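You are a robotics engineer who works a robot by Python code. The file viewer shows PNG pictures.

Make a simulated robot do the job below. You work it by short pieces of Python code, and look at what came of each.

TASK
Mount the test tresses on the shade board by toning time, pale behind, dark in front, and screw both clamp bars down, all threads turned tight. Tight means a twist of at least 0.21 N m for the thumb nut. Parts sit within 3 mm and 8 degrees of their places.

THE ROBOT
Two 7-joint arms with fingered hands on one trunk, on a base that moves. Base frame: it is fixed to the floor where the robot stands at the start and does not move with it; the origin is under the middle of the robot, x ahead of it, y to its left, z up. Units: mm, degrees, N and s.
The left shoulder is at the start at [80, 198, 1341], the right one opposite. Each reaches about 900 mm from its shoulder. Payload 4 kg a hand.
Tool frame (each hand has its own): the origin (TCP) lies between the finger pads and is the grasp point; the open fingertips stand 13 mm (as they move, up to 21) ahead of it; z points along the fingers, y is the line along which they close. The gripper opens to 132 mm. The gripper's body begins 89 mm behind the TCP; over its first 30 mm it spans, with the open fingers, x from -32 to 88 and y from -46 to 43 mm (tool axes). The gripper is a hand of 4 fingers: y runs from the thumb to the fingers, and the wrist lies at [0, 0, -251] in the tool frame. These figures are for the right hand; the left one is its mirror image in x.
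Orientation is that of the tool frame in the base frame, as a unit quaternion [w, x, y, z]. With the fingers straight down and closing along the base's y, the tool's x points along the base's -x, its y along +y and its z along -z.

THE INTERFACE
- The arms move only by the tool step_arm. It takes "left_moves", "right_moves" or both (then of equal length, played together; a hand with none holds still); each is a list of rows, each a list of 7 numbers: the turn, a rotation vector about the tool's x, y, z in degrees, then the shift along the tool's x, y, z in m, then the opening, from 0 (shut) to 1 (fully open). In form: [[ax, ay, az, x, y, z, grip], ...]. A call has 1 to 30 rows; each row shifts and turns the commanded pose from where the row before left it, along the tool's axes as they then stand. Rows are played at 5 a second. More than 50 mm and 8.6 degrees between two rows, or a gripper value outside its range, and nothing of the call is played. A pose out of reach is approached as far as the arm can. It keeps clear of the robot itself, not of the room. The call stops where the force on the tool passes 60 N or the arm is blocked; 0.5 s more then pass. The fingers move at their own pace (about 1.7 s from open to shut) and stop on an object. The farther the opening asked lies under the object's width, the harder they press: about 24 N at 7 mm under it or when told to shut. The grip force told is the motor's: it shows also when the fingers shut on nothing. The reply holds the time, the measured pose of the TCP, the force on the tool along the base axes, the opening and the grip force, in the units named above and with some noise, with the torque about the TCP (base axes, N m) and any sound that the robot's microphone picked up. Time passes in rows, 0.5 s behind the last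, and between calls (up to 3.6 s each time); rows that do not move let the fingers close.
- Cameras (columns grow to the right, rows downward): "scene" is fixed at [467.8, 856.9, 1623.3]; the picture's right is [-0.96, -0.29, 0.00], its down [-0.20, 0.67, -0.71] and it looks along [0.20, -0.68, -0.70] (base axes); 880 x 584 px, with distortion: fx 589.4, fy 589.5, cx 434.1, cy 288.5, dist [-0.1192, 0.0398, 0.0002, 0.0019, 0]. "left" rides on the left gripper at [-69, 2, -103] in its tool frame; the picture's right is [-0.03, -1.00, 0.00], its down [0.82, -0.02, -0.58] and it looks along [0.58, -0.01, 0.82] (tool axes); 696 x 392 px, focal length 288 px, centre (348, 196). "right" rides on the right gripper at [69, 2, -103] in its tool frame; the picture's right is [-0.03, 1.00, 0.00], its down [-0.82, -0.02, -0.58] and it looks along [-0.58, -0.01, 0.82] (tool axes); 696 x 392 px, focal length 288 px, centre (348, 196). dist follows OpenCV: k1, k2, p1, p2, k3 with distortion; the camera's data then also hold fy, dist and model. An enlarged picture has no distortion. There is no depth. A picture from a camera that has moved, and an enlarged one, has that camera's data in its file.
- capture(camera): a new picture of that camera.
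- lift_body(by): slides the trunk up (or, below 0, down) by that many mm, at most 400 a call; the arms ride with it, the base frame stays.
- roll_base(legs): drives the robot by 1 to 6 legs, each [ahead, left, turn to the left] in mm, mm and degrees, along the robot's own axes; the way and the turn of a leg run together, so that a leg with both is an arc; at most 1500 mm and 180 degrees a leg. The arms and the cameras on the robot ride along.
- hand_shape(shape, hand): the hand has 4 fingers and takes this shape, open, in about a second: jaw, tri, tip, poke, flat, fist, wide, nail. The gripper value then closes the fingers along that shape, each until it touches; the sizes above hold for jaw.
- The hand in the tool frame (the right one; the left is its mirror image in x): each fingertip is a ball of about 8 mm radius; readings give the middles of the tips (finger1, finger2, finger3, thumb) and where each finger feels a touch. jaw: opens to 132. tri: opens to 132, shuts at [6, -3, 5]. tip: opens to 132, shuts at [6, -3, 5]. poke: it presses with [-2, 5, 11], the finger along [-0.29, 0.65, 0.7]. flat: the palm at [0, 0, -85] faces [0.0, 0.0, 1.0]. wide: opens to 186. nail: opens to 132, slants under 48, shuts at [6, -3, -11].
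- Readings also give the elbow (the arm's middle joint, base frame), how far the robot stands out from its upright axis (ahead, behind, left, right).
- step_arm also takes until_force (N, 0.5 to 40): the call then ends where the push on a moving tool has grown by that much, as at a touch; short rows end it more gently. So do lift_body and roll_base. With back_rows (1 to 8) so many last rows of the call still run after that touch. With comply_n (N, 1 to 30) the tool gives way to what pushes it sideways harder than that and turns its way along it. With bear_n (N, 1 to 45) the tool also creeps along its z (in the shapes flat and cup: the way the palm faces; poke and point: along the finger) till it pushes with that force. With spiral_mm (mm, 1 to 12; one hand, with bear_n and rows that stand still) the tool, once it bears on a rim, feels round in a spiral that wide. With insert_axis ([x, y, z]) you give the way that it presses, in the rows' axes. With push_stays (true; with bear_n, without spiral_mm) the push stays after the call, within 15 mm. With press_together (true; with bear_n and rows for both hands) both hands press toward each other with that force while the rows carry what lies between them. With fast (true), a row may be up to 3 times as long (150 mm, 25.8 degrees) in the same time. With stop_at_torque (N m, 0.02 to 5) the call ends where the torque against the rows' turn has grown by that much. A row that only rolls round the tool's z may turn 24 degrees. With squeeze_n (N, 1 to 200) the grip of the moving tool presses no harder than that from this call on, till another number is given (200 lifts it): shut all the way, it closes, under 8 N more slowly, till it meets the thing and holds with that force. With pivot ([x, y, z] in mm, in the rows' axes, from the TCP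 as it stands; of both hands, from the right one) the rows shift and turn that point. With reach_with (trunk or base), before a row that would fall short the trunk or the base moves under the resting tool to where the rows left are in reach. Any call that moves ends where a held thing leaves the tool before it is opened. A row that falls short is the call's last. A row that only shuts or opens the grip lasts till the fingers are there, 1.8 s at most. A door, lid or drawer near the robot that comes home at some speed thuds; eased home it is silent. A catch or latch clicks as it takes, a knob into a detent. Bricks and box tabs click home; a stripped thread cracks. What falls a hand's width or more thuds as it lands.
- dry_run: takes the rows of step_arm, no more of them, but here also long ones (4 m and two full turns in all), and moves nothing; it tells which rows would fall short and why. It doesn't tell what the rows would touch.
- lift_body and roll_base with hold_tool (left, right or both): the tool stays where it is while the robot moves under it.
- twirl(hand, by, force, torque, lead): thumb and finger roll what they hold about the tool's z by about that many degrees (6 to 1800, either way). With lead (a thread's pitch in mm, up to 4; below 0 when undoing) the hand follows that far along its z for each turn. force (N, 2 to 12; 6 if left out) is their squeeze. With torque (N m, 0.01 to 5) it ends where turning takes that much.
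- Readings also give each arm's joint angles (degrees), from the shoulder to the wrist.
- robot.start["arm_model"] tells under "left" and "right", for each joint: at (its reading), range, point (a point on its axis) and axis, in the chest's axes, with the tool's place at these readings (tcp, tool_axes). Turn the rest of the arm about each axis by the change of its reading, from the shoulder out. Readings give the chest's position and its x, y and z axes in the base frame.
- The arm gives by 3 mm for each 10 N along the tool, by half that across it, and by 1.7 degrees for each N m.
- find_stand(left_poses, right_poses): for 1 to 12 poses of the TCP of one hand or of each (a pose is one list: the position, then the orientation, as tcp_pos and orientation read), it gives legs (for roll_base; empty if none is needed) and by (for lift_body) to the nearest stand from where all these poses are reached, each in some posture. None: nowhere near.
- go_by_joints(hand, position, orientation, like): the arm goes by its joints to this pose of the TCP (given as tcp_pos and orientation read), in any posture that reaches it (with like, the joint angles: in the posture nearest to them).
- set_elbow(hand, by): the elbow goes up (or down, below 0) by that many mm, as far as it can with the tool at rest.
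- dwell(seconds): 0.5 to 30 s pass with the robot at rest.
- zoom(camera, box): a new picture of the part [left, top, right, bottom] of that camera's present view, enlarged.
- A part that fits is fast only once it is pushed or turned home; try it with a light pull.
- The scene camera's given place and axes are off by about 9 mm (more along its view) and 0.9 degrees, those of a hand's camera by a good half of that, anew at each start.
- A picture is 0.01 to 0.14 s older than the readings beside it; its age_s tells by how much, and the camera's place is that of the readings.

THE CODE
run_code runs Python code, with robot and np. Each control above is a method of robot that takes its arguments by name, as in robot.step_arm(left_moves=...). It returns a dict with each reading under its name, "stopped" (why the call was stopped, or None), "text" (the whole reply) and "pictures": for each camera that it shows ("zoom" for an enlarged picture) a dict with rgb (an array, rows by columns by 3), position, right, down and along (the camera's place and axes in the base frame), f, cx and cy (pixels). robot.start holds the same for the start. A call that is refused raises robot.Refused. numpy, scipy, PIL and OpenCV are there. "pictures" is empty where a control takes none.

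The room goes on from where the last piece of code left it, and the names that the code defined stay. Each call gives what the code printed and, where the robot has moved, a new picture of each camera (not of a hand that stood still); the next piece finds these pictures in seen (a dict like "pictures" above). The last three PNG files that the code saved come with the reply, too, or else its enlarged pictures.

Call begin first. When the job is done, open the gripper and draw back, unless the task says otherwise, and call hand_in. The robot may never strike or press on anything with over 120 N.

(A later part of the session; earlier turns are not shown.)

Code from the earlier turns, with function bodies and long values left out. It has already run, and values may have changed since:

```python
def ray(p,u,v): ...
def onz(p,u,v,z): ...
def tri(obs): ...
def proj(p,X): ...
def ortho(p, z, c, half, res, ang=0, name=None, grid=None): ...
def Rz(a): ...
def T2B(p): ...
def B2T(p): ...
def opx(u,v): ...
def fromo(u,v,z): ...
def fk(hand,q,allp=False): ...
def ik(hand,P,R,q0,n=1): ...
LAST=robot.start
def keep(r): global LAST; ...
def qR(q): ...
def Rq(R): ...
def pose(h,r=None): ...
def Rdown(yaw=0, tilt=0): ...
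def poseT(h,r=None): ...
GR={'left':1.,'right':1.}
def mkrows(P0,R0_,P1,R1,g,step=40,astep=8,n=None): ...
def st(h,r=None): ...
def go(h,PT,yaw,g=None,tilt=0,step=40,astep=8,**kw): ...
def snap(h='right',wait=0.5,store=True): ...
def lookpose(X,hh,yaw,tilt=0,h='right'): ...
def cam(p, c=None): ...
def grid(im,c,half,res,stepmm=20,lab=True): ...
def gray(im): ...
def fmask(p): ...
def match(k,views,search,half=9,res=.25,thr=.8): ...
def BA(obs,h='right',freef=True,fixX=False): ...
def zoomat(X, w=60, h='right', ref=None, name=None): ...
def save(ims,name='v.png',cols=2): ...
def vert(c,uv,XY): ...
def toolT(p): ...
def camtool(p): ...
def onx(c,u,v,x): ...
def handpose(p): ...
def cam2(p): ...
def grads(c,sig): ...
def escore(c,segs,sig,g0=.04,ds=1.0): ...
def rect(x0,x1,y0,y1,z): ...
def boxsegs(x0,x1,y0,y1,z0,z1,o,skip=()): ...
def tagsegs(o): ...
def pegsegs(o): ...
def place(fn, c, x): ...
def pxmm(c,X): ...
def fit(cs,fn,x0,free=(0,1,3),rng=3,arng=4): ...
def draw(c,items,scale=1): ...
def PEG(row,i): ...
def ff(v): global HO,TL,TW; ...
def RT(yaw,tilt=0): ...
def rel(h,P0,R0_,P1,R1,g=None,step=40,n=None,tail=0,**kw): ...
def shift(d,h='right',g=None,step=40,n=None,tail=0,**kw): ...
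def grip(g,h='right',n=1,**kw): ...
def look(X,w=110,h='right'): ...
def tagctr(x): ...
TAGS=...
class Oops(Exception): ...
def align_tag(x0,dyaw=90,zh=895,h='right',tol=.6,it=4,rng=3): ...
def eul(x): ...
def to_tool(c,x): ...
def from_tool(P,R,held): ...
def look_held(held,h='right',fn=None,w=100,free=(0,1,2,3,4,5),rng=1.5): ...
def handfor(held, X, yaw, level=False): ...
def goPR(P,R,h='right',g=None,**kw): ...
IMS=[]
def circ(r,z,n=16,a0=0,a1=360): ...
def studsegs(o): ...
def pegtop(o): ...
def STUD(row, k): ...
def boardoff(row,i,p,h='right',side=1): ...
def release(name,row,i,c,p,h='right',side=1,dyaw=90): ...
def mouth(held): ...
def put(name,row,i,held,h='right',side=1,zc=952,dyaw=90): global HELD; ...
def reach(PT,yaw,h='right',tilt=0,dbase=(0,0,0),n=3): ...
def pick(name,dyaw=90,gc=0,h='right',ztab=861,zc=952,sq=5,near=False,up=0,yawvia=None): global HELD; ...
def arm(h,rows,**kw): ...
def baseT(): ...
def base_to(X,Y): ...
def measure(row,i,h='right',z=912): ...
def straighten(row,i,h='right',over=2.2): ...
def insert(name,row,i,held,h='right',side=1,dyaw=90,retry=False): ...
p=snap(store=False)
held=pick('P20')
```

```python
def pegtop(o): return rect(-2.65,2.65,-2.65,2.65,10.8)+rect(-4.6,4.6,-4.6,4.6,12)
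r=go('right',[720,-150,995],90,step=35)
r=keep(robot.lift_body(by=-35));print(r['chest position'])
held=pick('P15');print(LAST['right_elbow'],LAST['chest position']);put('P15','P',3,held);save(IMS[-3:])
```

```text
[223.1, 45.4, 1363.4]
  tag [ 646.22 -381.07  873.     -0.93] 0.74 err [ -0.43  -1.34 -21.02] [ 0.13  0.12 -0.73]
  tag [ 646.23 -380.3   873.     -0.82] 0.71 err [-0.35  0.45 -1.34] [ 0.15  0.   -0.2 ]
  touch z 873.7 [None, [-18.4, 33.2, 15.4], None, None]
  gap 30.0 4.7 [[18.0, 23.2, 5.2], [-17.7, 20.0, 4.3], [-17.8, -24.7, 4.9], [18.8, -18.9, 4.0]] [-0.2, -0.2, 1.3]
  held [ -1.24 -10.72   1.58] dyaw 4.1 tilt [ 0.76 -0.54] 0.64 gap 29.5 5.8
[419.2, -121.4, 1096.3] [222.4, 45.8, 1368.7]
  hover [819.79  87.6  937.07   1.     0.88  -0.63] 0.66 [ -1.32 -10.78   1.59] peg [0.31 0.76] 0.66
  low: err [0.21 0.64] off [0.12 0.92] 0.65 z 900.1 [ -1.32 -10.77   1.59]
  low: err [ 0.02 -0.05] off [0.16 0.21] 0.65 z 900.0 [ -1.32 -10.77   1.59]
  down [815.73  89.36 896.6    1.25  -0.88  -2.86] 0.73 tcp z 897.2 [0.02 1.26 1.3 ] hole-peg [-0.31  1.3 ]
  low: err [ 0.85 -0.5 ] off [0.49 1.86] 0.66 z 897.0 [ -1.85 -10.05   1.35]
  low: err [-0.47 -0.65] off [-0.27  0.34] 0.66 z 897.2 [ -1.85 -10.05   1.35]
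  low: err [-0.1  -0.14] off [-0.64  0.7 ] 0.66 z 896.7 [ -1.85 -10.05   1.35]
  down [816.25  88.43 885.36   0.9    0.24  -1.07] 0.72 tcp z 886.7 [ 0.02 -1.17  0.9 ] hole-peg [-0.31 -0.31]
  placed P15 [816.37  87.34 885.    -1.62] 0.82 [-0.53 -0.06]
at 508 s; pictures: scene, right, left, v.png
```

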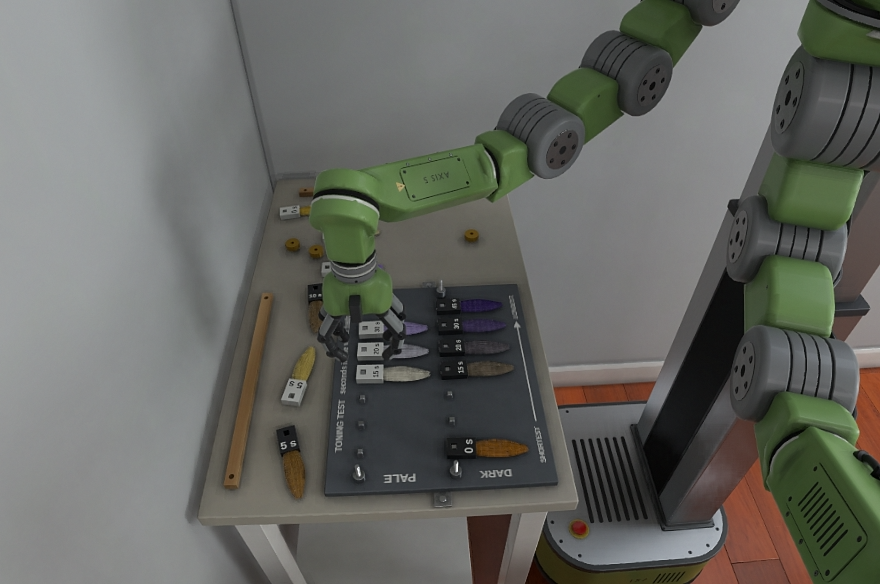

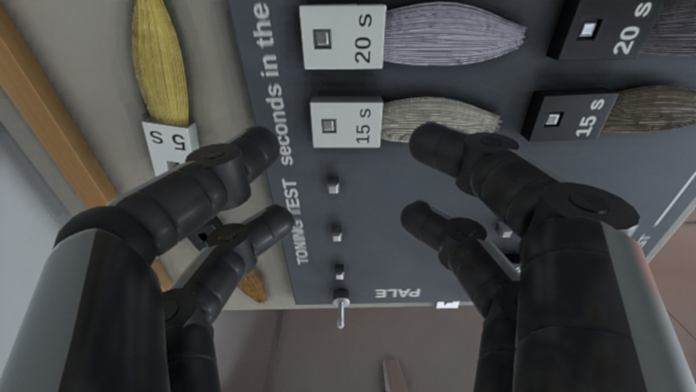

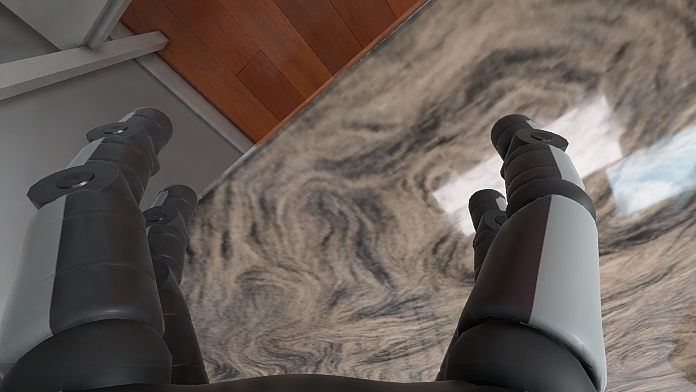

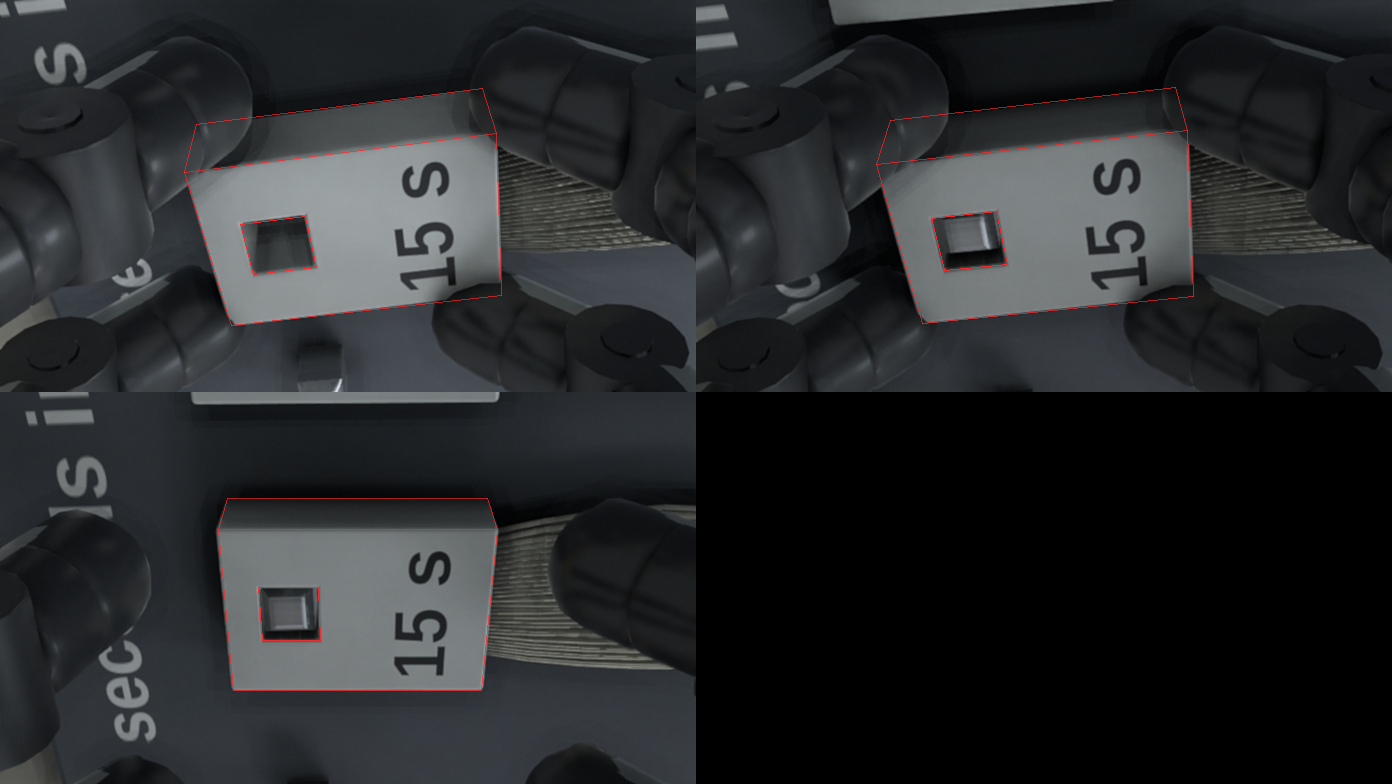

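```python
r=go('right',[770,-170,965],90,step=35)
base_to(325,-55)
held=pick('P45');put('P45','P',6,held);save(IMS[-3:])
```

```text
base [323.45 -55.46   0.  ] None
  tag [ 894.93 -172.13  873.      1.34] 0.76 err [ -0.01   0.62 -20.66] [0.22 0.18 1.49]
  tag [ 895.7  -172.04  873.      1.32] 0.74 err [ 0.58  0.55 -0.01] [-0.25 -0.12 -0.31]
  touch z 875.4 None
  gap 33.8 0.2 [[18.0, 27.8, 5.7], [-18.3, 26.3, 5.1], [-17.9, -21.4, 5.1], [18.2, -23.8, 4.9]] [-0.1, -0.5, -0.2]
  held [  0.1  -12.96   2.13] dyaw -8.6 tilt [-1.33  6.9 ] 0.31 gap 1.9 0.2
Traceback (most recent call last):
  File "code48", line 4, in <module>
    held=pick('P45');put('P45','P',6,held);save(IMS[-3:])
  File "code40", line 27, in pick
    if s2<.47 or np.abs(x2[4:]).max()>6: save(IMS[-1:]);raise Oops('poor held fit')
                                                        ^^^^^^^^^^^^^^^^^^^^^^^^^^^
Oops: poor held fit
at 526 s; pictures: scene, right, left, v.png
```

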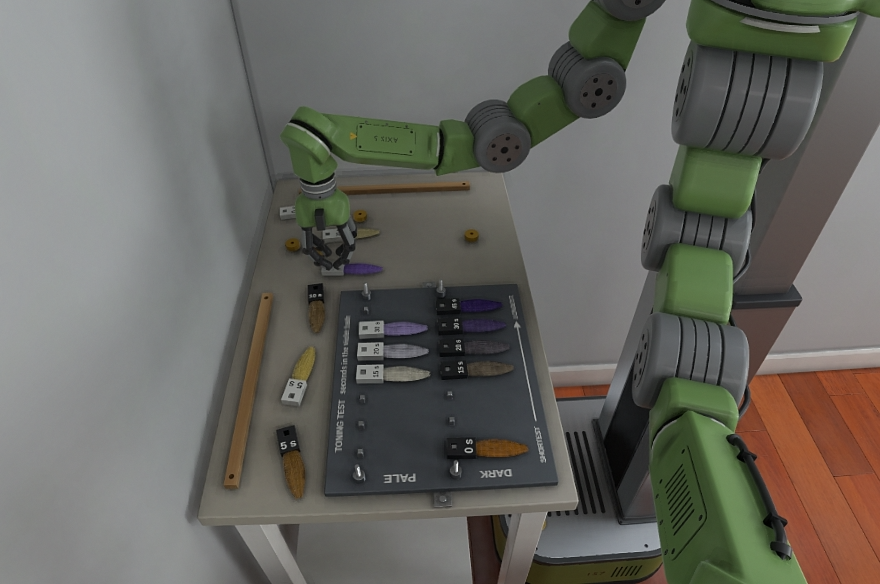

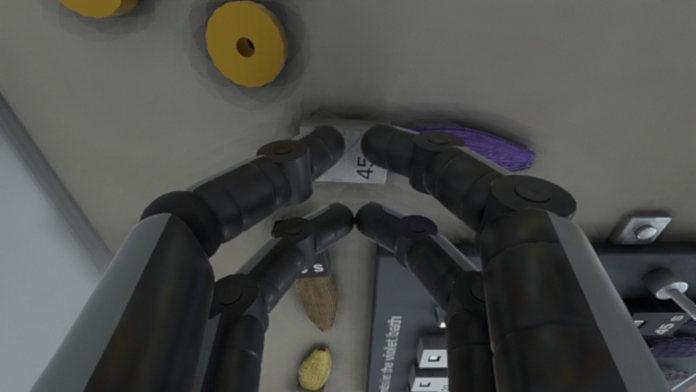

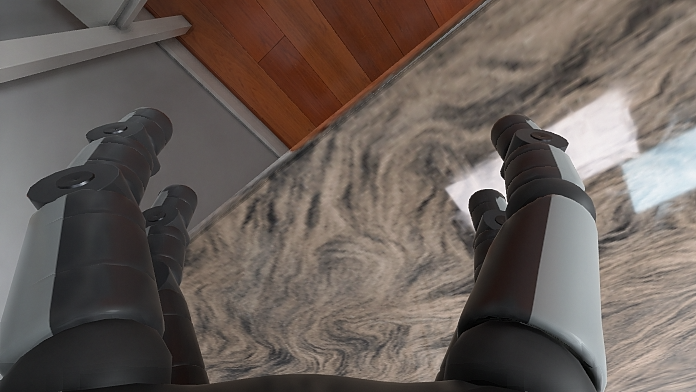

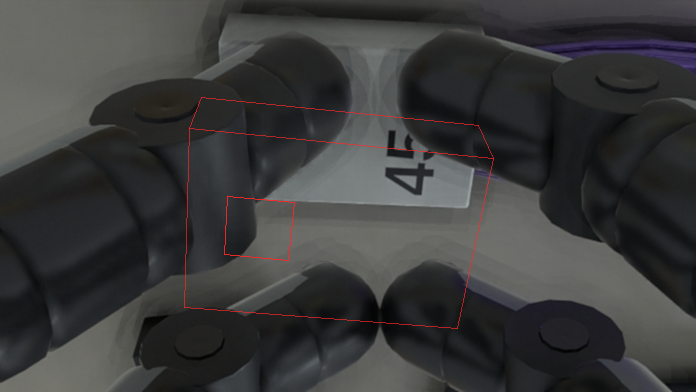

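```python
def close(h='right',sq=5,gc=0,need=3):
    for k in range(4):
        r=grip(gc,h,n=2,squeeze_n=sq);print('  gap',r[h+'_finger_gap'],r[h+'_gripper_force'],r[h+'_fingertips'])
        if r[h+'_gripper_force']>=need: return r
        if r[h+'_finger_gap']<22: break
    raise Oops('no grip')
def pick(name,dyaw=90,gc=0,h='right',ztab=861,zc=952,sq=5,near=False,up=0,rng=3.75):
    x=np.array(TAGS[name],float);P=tagctr(x);R=RT(x[3]+dyaw)
    P0=B2T(pose(h)[0])
    if not near:
        if P0[2]<zc-8: shift([0,0,zc-P0[2]],h,step=20)
        goPR([P[0],P[1],zc],R,h,g=.37,step=35)
    goPR([P[0],P[1],x[2]+40],R,h,g=.37,step=20,tail=2 if GR[h]<.3 else 0)
    x,c=align_tag(x,dyaw,zh=x[2]+20,h=h,rng=rng,it=3);TAGS[name]=x
    e=tagctr(x)-c['P']
    if np.abs(e[:2]).max()>2.5: raise Oops('not aligned')
    shift([e[0]*.7,e[1]*.7,-(c['P'][2]-(ztab+13+7))],h,step=6)
    r=shift([0,0,-10],h,step=1,until_force=2.5);zt=B2T(pose(h)[0])[2];print('  touch z',round(zt,1),r.get(h+'_touch'))
    if not r.get(h+'_touch'):
        r=shift([0,0,-3],h,step=.75,until_force=2);zt=B2T(pose(h)[0])[2];print('  touch z',round(zt,1),r.get(h+'_touch'))
    if zt>ztab+13+3: raise Oops('stopped high')
    close(h,sq,gc)
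    r=shift([0,0,24],h,step=4)
    held=(c['R'].T@(x[:3]-tagctr(x))+[0,0,1.5],c['R'].T@Rz(x[3]))
    p=snap(h,store=False);c=cam2(zoomat(cam2(p)['P']+[0,0,-8],100,h,ref=p))
    x0=from_tool(c['P'],c['R'],held)
    x1,s=fit(c,tagsegs,x0,rng=3.75,arng=12);x2,s2=max([fit(c,tagsegs,x1+[0,0,dz,0,0,ro],free=(0,1,2,3,4,5),rng=0) for dz,ro in((0,0),(-1,-7),(-1,7))],key=lambda a:a[1])
    held=to_tool(c,x2);print('  held',held[0],'dyaw',round((x2[3]-x[3]+180)%360-180,1),'tilt',x2[4:],round(s2,2),'gap',LAST[h+'_finger_gap'],LAST[h+'_gripper_force'])
    IMS.append(draw(c,[(tagsegs,x2)]))
    global HELD;HELD=held
    if s2<.47 or np.abs(x2[4:]).max()>6: save(IMS[-1:]);raise Oops('poor held fit')
    return held
shift([0,0,12]);grip(.37,n=2)
c=look([885,-172,870],120);x,s=fit(c,tagsegs,TAGS['P45'],rng=6,arng=10);print(x,s);TAGS['P45']=x
held=pick('P45',near=True);put('P45','P',6,held);save(IMS[-3:])
```

```text
[ 895.68 -173.94  873.     -2.97] 0.7542839451546677
  tag [ 895.36 -174.12  873.     -2.89] 0.75 err [ -0.86  -0.39 -21.19] [-0.09 -0.22  0.14]
  tag [ 894.63 -173.65  873.     -3.06] 0.73 err [-0.95 -0.29 -0.09] [0.06 0.08 0.08]
  tag [ 894.98 -174.59  873.     -2.84] 0.74 err [ 0.14  0.57 -0.2 ] [0.01 0.24 0.16]
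  touch z 875.5 None
  touch z 875.6 None
  gap 33.0 5.3 [[17.6, 23.2, 4.3], [-18.6, 18.1, 3.9], [-17.9, -24.6, 5.0], [18.7, -21.0, 3.7]]
  held [ -1.22 -11.07   1.72] dyaw 4.9 tilt [ 1.42 -0.35] 0.61 gap 33.1 5.3
  hover [818.01 -50.52 937.79   0.54   1.88  -0.79] 0.64 [ -1.21 -11.06   1.52] peg [0.17 1.2 ] 0.65
  low: err [-0.87 -0.86] off [-0.4  -0.51] 0.7 z 900.0 [ -1.23 -11.06   1.61]
  low: err [-0.89 -0.85] off [-0.42 -0.51] 0.69 z 900.0 [ -1.23 -11.06   1.61]
  low: err [0.84 0.62] off [-0.74  0.35] 0.74 z 899.7 [ -1.23 -11.06   1.61]
  down [817.74 -49.91 884.42   0.09   0.6   -0.01] 0.74 tcp z 886.3 [-0.09  0.03  0.7 ] hole-peg [0.15 0.93]
  placed P45 [817.04 -49.97 885.    -1.35] 0.76 [-0.14  0.63]
at 559 s; pictures: scene, right, v.png
```

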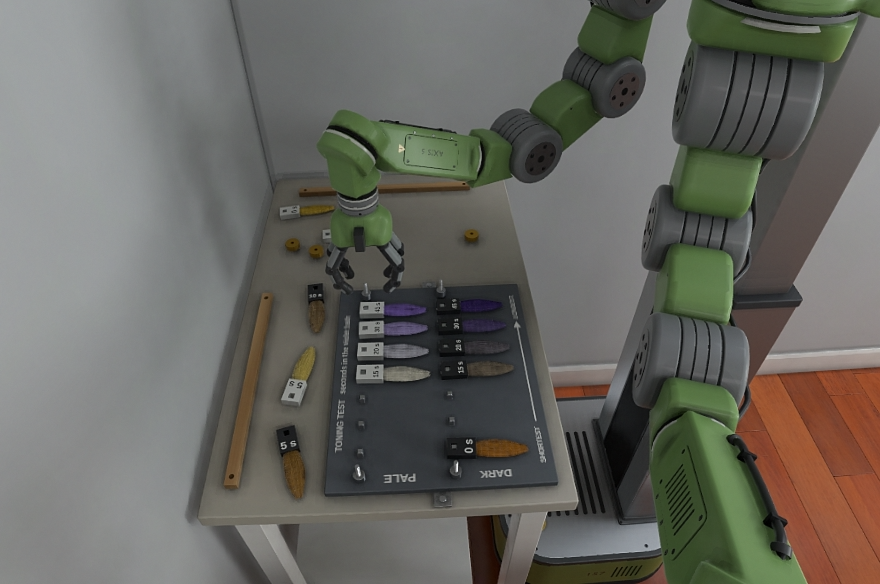

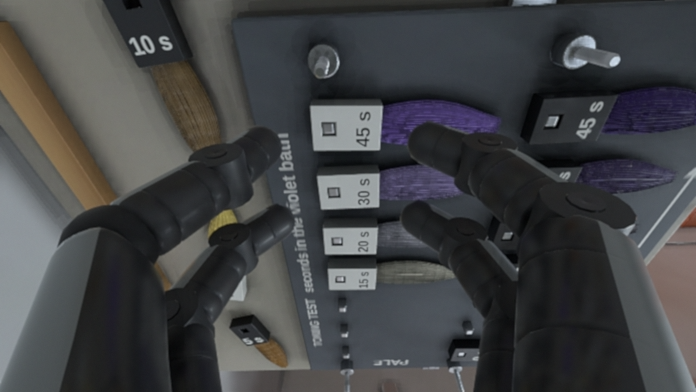

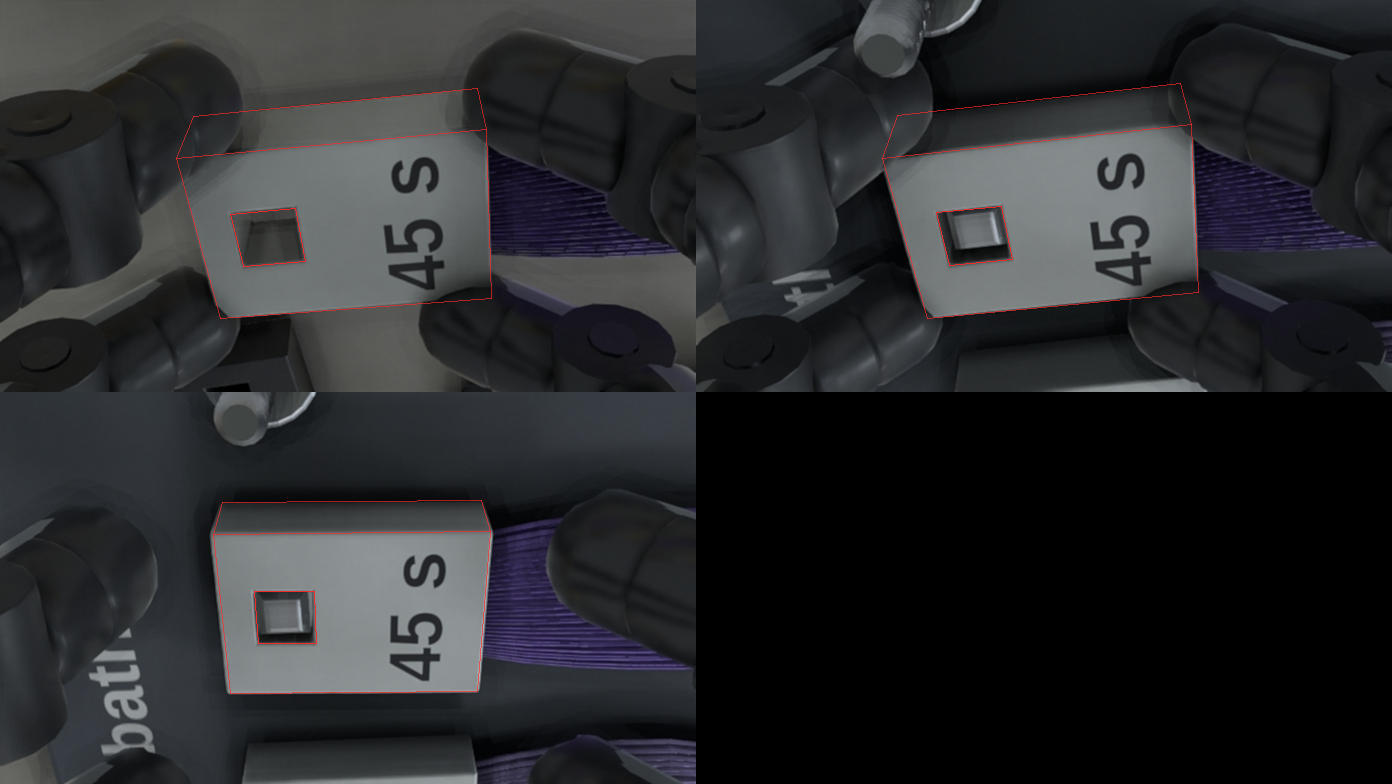

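```python
held=pick('D10');put('D10','D',2,held);save(IMS[-3:])
```

```text
tag [ 911.73 -116.32  873.    -83.24] 0.67 err [  0.43  -1.1  -20.42] [-0.02  0.08  0.88]
  tag [ 911.61 -116.71  873.    -83.04] 0.65 err [0.48 0.46 1.75] [ 0.21 -0.06  0.25]
  touch z 874.6 None
  touch z 874.5 None
  gap 31.2 3.6 [[18.1, 23.6, 4.8], [-18.0, 24.7, 5.2], [-18.2, -26.7, 5.2], [18.7, -18.1, 2.9]]
  held [ -2.76 -11.94   4.41] dyaw 1.9 tilt [1.04 0.66] 0.62 gap 31.5 5.0
  hover [686.   133.7  940.5    0.7    2.21  -1.55] 0.61 [ -1.95 -11.74   2.95] peg [ 0.1 -0. ] 0.65
  low: err [-1.57  0.64] off [-0.89 -0.04] 0.7 z 902.2 [ -2.16 -11.58   1.92]
  low: err [-0.41  0.21] off [-0.14  0.7 ] 0.68 z 902.7 [ -2.16 -11.58   1.92]
  down [684.54 134.05 884.34   0.96   0.97  -2.84] 0.54 tcp z 886.0 [-1.02 -0.49  1.1 ] hole-peg [ 0.55 -0.12]
  placed D10 [684.83 132.9  885.    -0.15] 0.59 [ 0.02 -0.5 ]
at 591 s; pictures: scene, right, v.png
```

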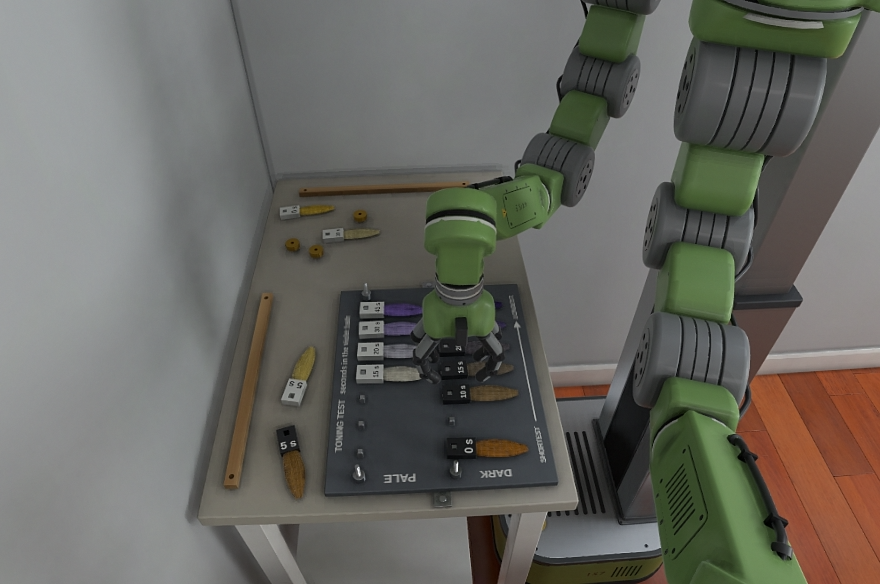

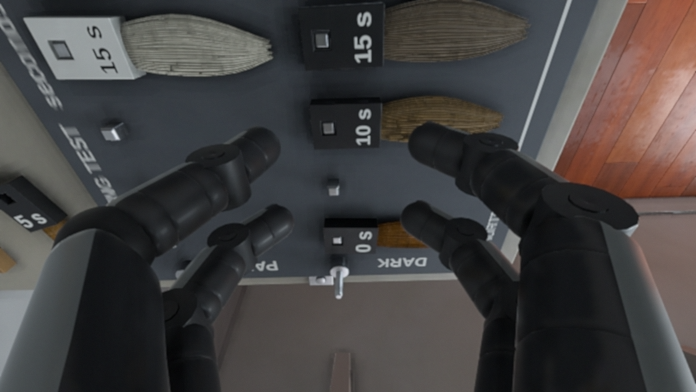

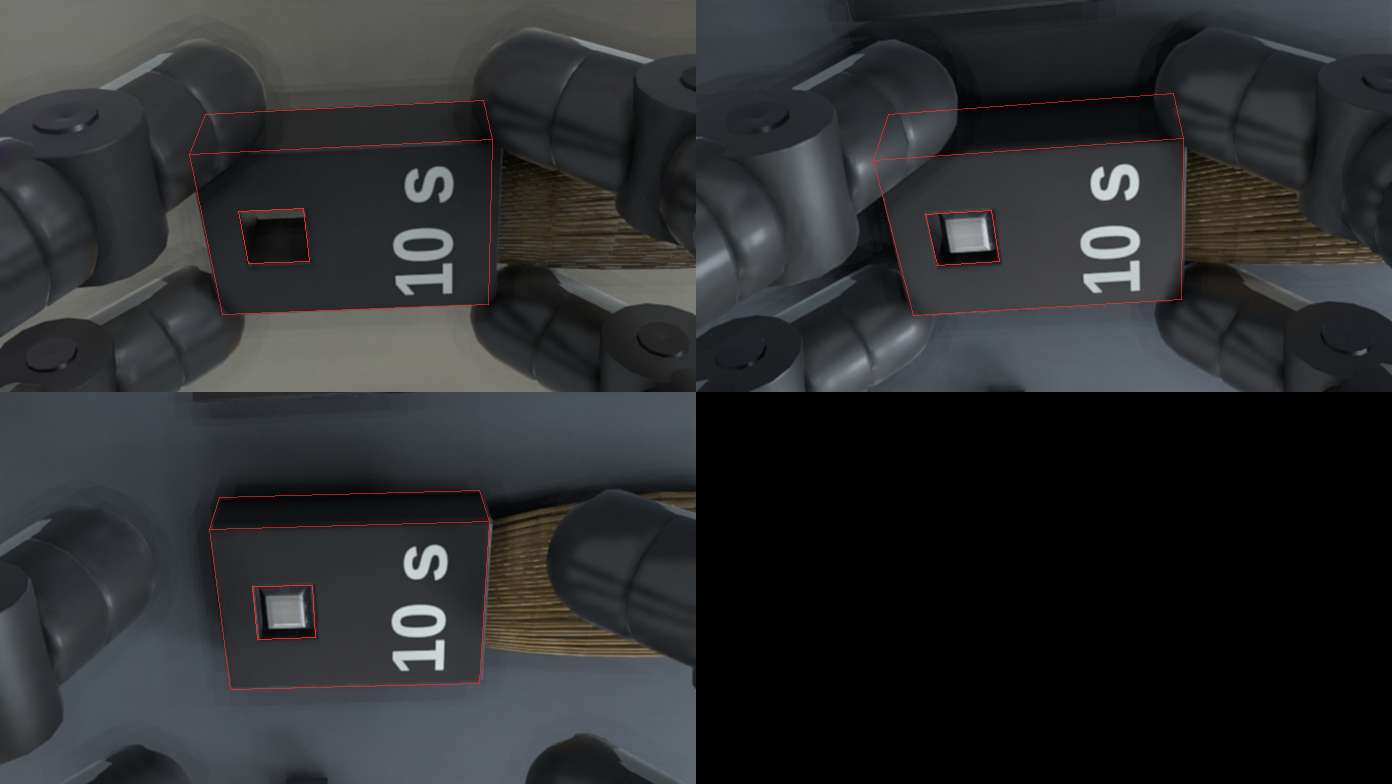

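```python
print([reach([807,PEG('P',i)[1],886],90)[0] for i in range(3)])
held=pick('P10');put('P10','P',2,held);save(IMS[-3:])
```

```text
[13.9, 0.0, 0.0]
  tag [ 901.88 -270.21  873.      5.53] 0.7 err [  0.68  -1.28 -23.21] [ 0.42 -0.2   1.58]
  tag [ 902.33 -270.75  873.      5.5 ] 0.71 err [-0.67 -0.33  0.45] [0.08 0.06 0.16]
  tag [ 902.35 -270.75  873.      5.46] 0.71 err [-0.66 -0.31  0.35] [0.08 0.06 0.11]
  touch z 874.0 [[18.3, 32.5, 15.0], [-17.7, 32.6, 14.3], [-18.4, -32.7, 15.6], None]
  gap 28.5 5.7 [[17.8, 22.6, 4.8], [-18.8, 18.2, 4.6], [-17.4, -24.8, 5.4], [19.3, -18.7, 4.8]]
  held [ -0.56 -11.21   1.65] dyaw 4.6 tilt [ 0.92 -0.8 ] 0.63 gap 28.5 5.0
  hover [819.47 134.38 939.54   0.22   0.78  -0.55] 0.65 [ -0.54 -11.21   1.66] peg [0.26 1.21] 0.67
  low: err [ 0.83 -0.06] off [-0.61  0.99] 0.59 z 899.8 [ -0.56 -11.19   1.68]
  low: err [-1.04 -0.28] off [-1.32  0.35] 0.6 z 899.1 [ -0.56 -11.19   1.68]
  low: err [0.72 0.17] off [-0.63  0.88] 0.61 z 899.5 [ -0.56 -11.19   1.68]
  down [816.73 134.52 885.48   0.11   1.01   0.23] 0.7 tcp z 887.2 [-0.86 -0.34  0.3 ] hole-peg [-0.01 -0.36]
  placed P10 [816.31 133.23 885.    -2.54] 0.78 [-0.5  -0.17]
at 626 s; pictures: scene, right, v.png
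```

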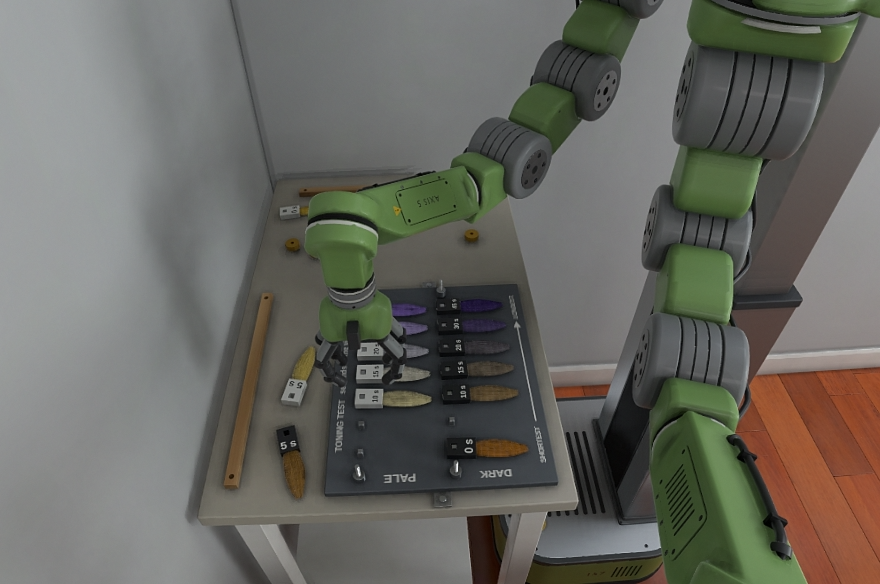

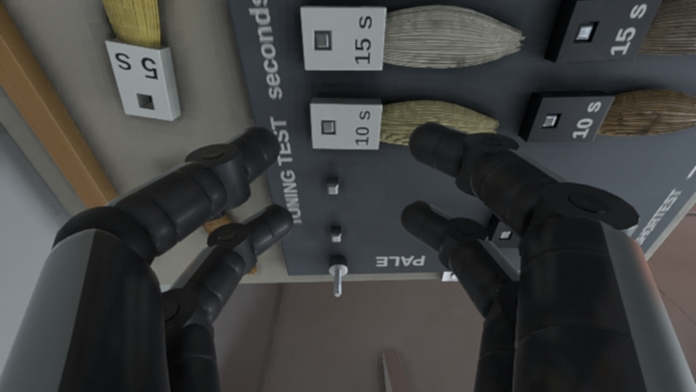

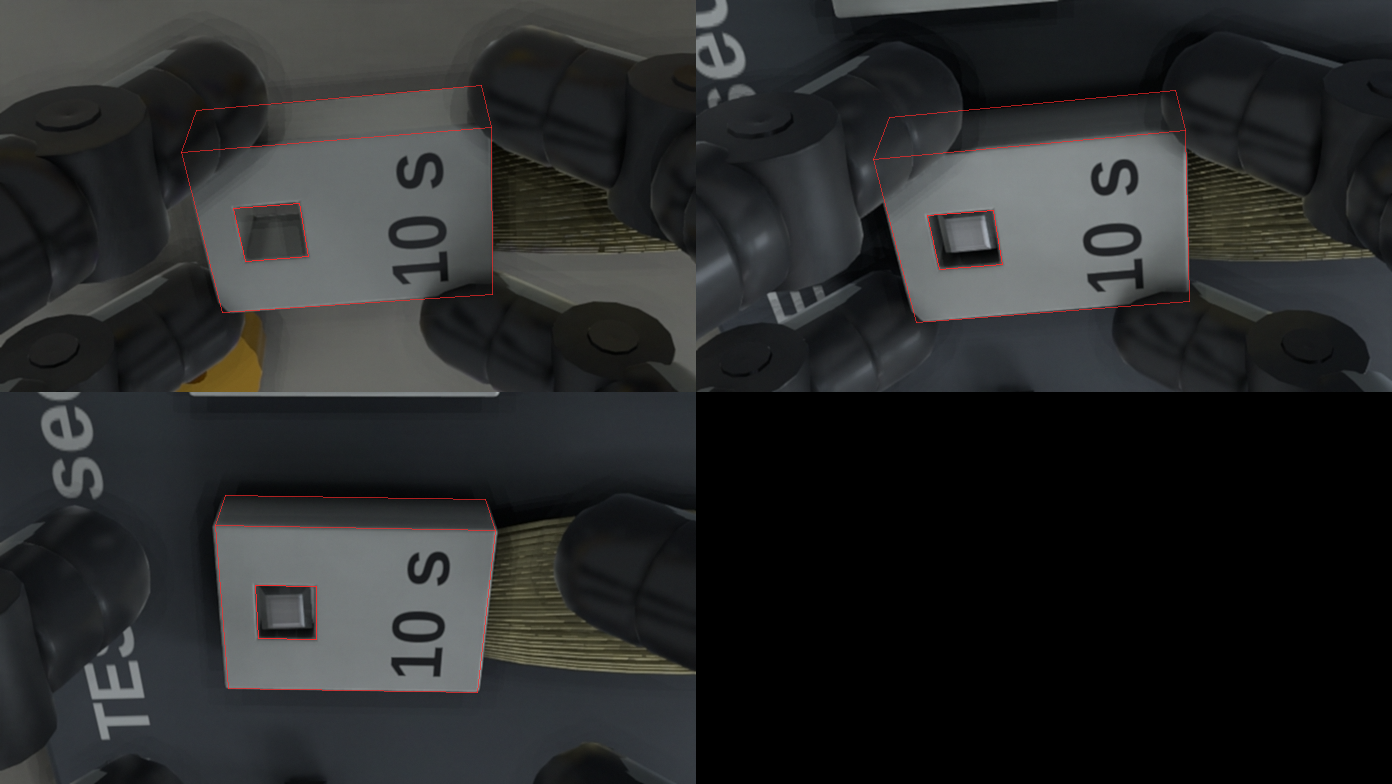

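```python
straighten('P',2,over=1.8);shift([0,0,45],step=15)
r=go('right',[930,-350,955],97,g=.76,step=35);st('right')
c=look(tagctr(np.array(TAGS['P0'],float)),130);x,s=fit(c,tagsegs,TAGS['P0'],rng=4.5);print(x,s);TAGS['P0']=x
zs=robot.zoom(camera='scene',box=[200,40,440,260])['pictures']['zoom']
save([draw(c,[(tagsegs,x)]),zs],cols=1)
```

```text
P 2 [815.78 133.62 885.    -2.5 ] 0.81 [-1.03  0.22]
   P 2 [816.34 134.02 885.    -1.12] 0.81 [-0.47  0.62]
right T [ 930.62 -350.13  952.5 ] ypr [97.1   0.32  0.03] F [ 1.01 -0.14  0.6 ] gap 99.0 gf 0.0 q [10.7, 23.8, 36.4, 45.1, 130.4, 134.0, -67.6]
[1001.03 -353.51  873.      8.11] 0.6762843794549829
at 640 s; pictures: scene, right, v.png
```

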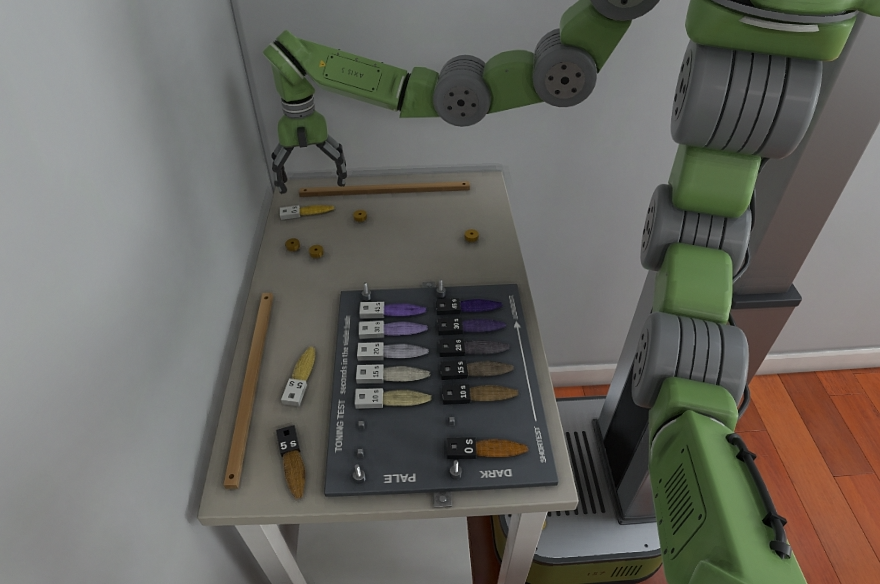

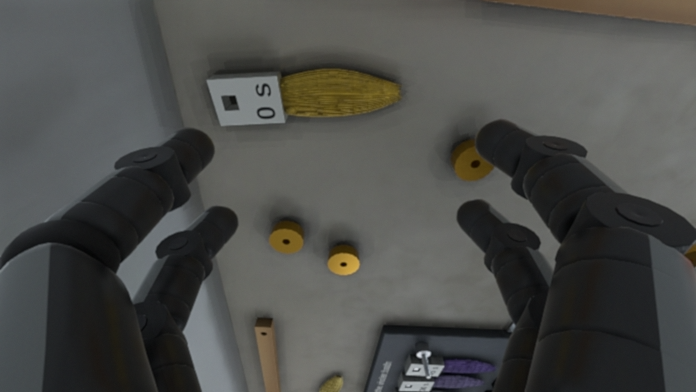

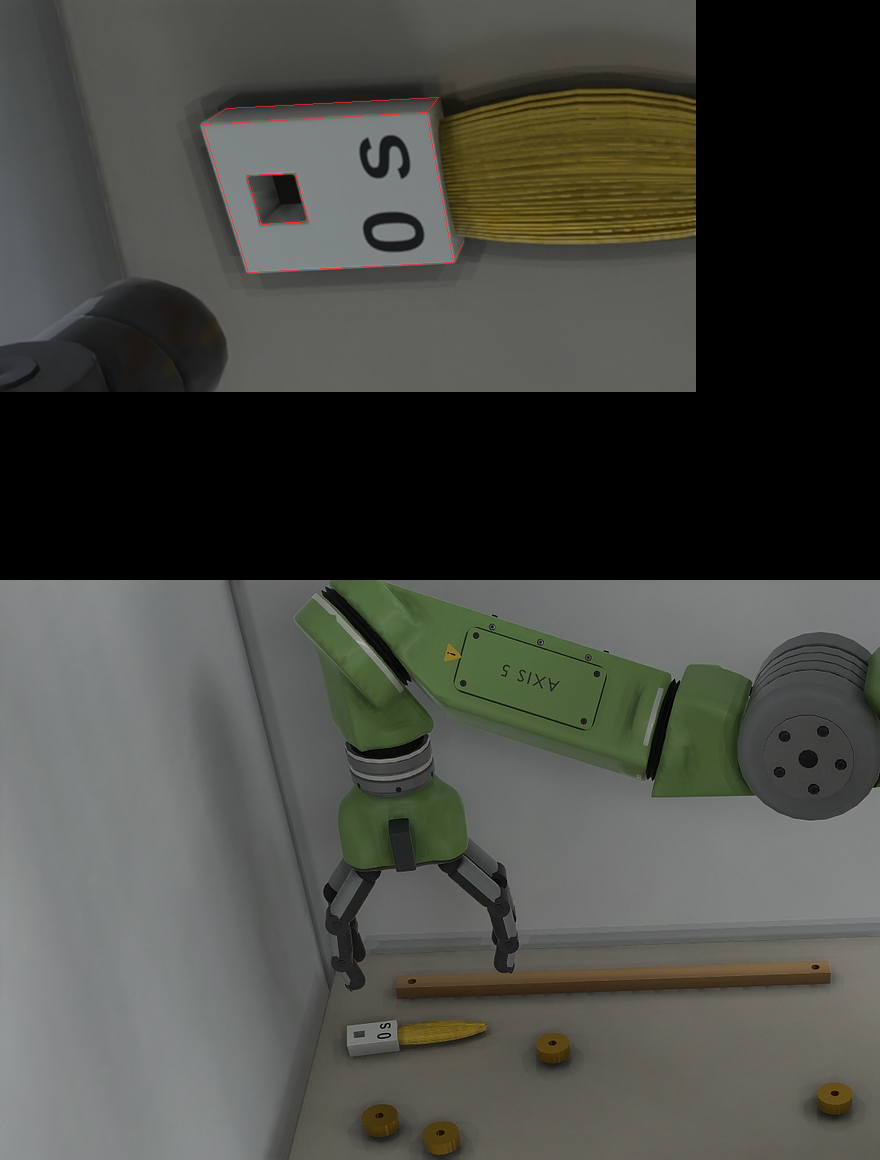

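```python
c0=cam2(snap(store=False));print([onz(c0,*uv,861) for uv in [(155,10),(180,130),(235,330)]])
x=TAGS['P0'];ax=Rz(x[3])@[1,0,0];P=x[:3]+ax*(9.7+12-74);R=RT(90+x[3])
r=goPR([P[0],P[1],905],R,g=1.0,step=10,until_force=4);print(r['stopped'])
c=look(tagctr(x),130);x,s=fit(c,tagsegs,x,rng=2.25);print(x,s,c['P']);P=x[:3]+ax*(9.7+12-74)
if s<.45: raise Oops()
r=rel('right',c['P'],c['R'],[P[0],P[1],886],R,step=5,until_force=3);print(r['stopped'])
r=shift([0,0,-10],step=1.5,until_force=2.5);print(r['stopped']);st('right')
if B2T(pose('right')[0])[2]>879: raise Oops('high')
r=shift(-ax*43,step=3,until_force=4);print(r['stopped']);st('right')
r=shift(ax*3);r=shift([0,0,35],step=8)
x=x-np.r_[ax*38,0];c=look(tagctr(x),130);x,s=fit(c,tagsegs,x,rng=6,arng=8);print(x,s);TAGS['P0']=x
save([draw(c,[(tagsegs,x)])])
```

```text
[array([1039.09, -396.48,  861.  ]), array([1041.81, -327.23,  861.  ]), array([1036.12,  -78.98,  861.  ])]
None
[1000.55 -354.7   873.      8.2 ] 0.7141503412918776 [ 949.41 -360.26  908.05]
None
None
right T [ 946.57 -363.3   876.5 ] ypr [98.03  0.16  0.02] F [-0.41  0.04  0.8 ] gap 131.6 gf 0.0 q [11.7, 33.1, 19.4, 40.2, 142.9, 113.3, -56.9]
None
right T [ 902.05 -369.83  875.9 ] ypr [98.03  0.   -0.  ] F [ 0.42  0.91 -0.1 ] gap 131.6 gf 0.0 q [13.4, 19.3, 28.9, 50.0, 138.4, 121.4, -63.1]
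[ 964.48 -359.87  873.     26.42] 0.7040075396650336
at 652 s; pictures: scene, right, v.png
```

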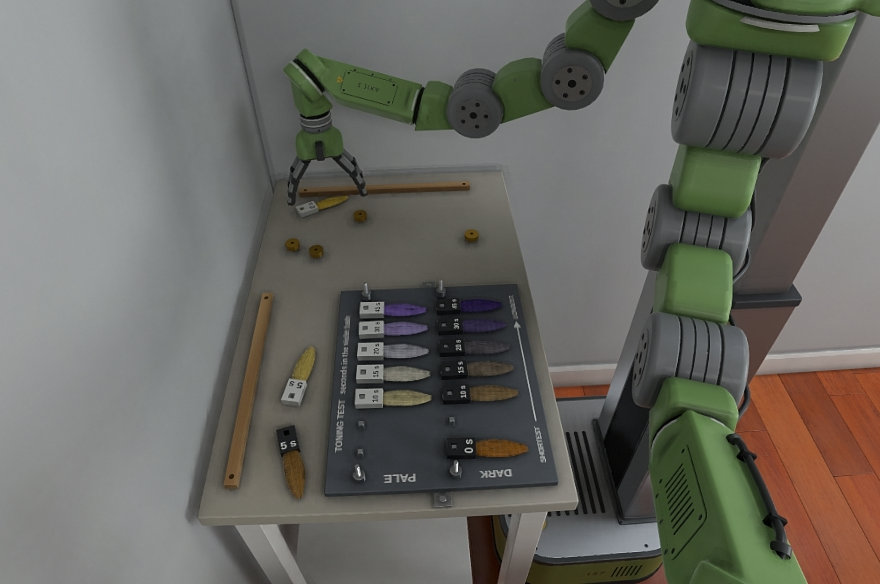

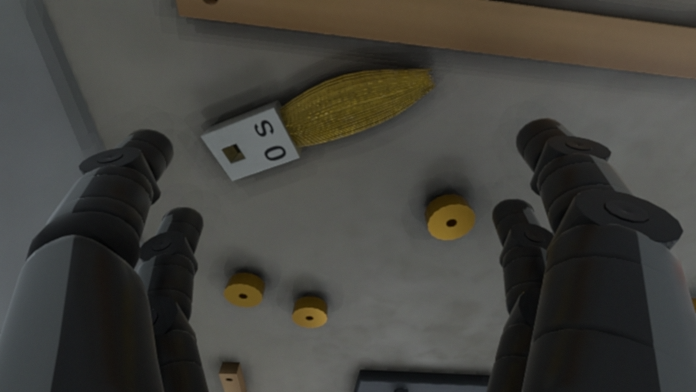

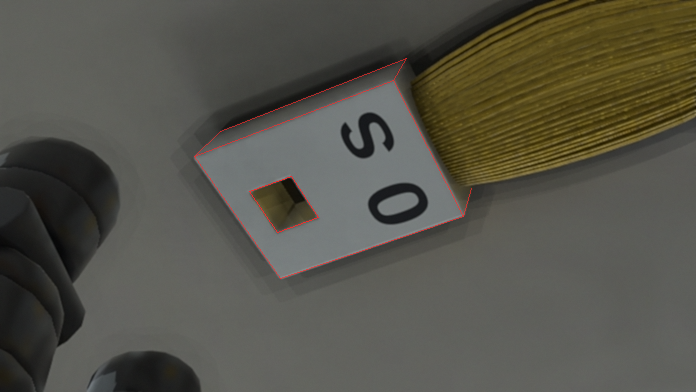

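```python
a=robot.capture(camera='left')['pictures']['left'];st('left')
PL=B2T(pose('left')[0])
r=go('left',PL+[-20,-90,40],230);st('left');b=robot.capture(camera='left')['pictures']['left']
def orthoB(p):
    c=dict(position=B2T(p['position']),right=B2T(p['right']),down=B2T(p['down']),along=B2T(p['along']),f=p['f'],cx=p['cx'],cy=p['cy'],rgb=p['rgb'])
    return grid(ortho(c,0,(600,700),(600,500),2),(600,700),(600,500),2,100)
save([orthoB(a),orthoB(b)])
```

```text
left T [ 552.58  583.64 1017.1 ] ypr [-129.98    0.17    0.19] F [-0.04 -0.41 -0.2 ] gap 131.7 gf 0.1 q [71.4, 3.0, 62.3, 52.5, 107.5, 161.9, -3.7]
left T [ 535.47  510.5  1049.2 ] ypr [-129.98    0.2     0.3 ] F [ 0.09 -0.67 -1.  ] gap 131.7 gf 0.1 q [70.3, -24.5, 94.4, 48.6, 104.6, 165.0, -5.6]
at 654 s; pictures: scene, left, v.png
```

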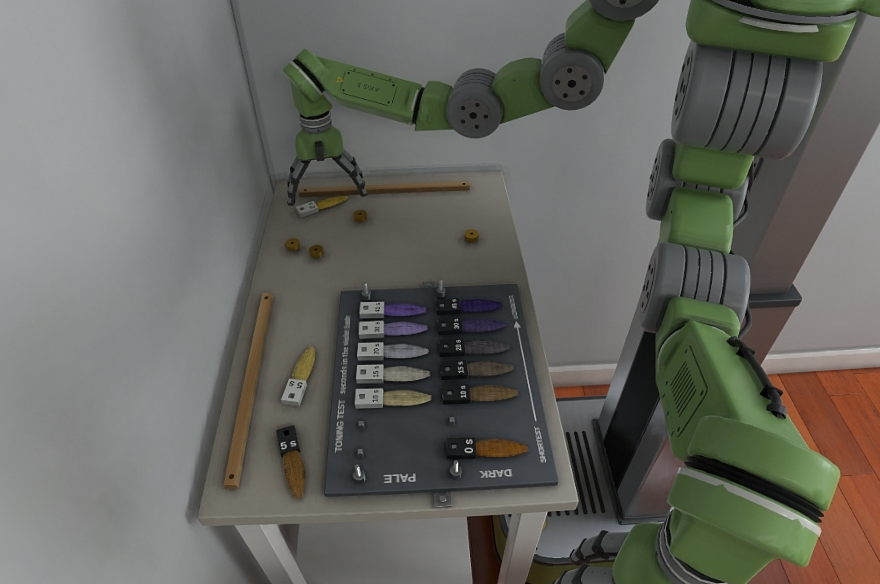

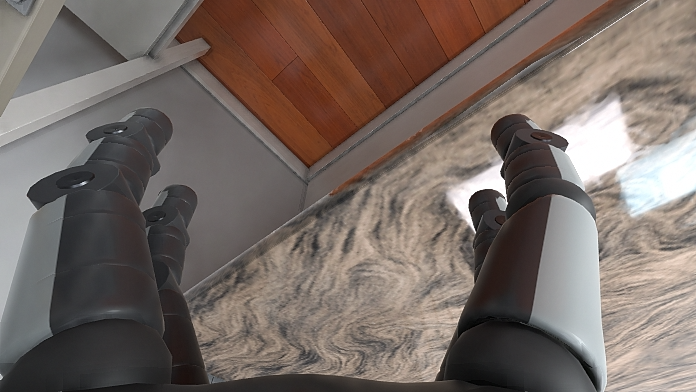

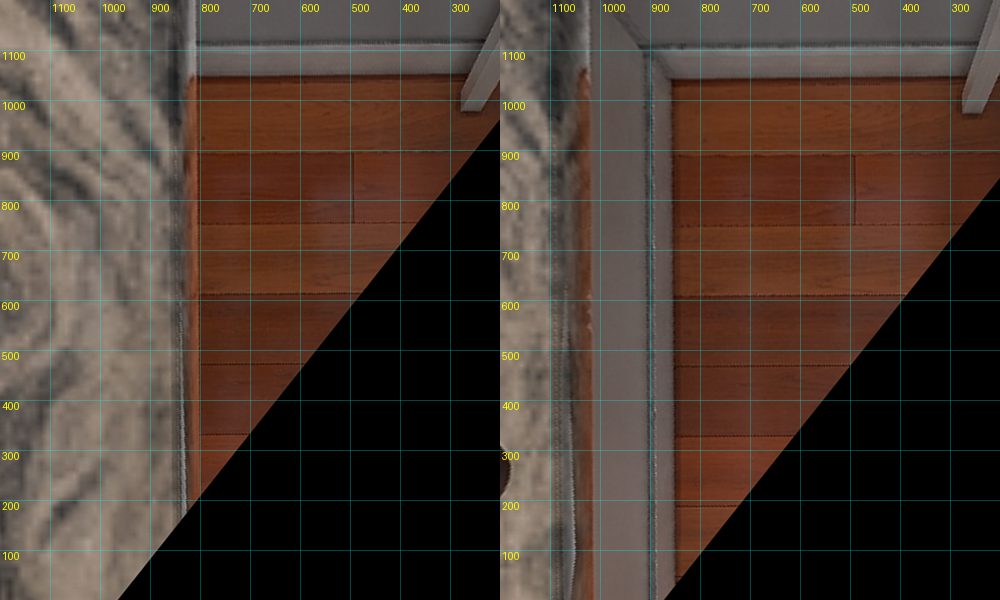

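```python
PL=B2T(pose('left')[0])
r=go('left',[600,490,1049],265);st('left');b=robot.capture(camera='left')['pictures']['left']
c=dict(position=B2T(b['position']),right=B2T(b['right']),down=B2T(b['down']),along=B2T(b['along']),f=b['f'],cx=b['cx'],cy=b['cy'],rgb=b['rgb'])
r=go('left',[600,490,1049],310);st('left');b=robot.capture(camera='left')['pictures']['left']
c2=dict(position=B2T(b['position']),right=B2T(b['right']),down=B2T(b['down']),along=B2T(b['along']),f=b['f'],cx=b['cx'],cy=b['cy'],rgb=b['rgb'])
save([c,c2,grid(ortho(c2,877,(300,700),(390,690),2),(300,700),(390,690),2,100)])
```

```text
left T [ 600.76  487.55 1049.8 ] ypr [-94.98  -0.32  -0.07] F [-0.84  1.24 -0.5 ] gap 131.7 gf 0.1 q [60.7, -21.2, 92.6, 47.0, 105.2, 165.0, 39.3]
left T [ 599.76  491.07 1050.9 ] ypr [-49.8    0.04  -0.25] F [-0.25 -0.12  0.9 ] gap 131.7 gf 0.0 q [60.8, -20.5, 92.8, 45.9, 104.8, 165.0, 84.1]
at 657 s; pictures: scene, left, v.png
```

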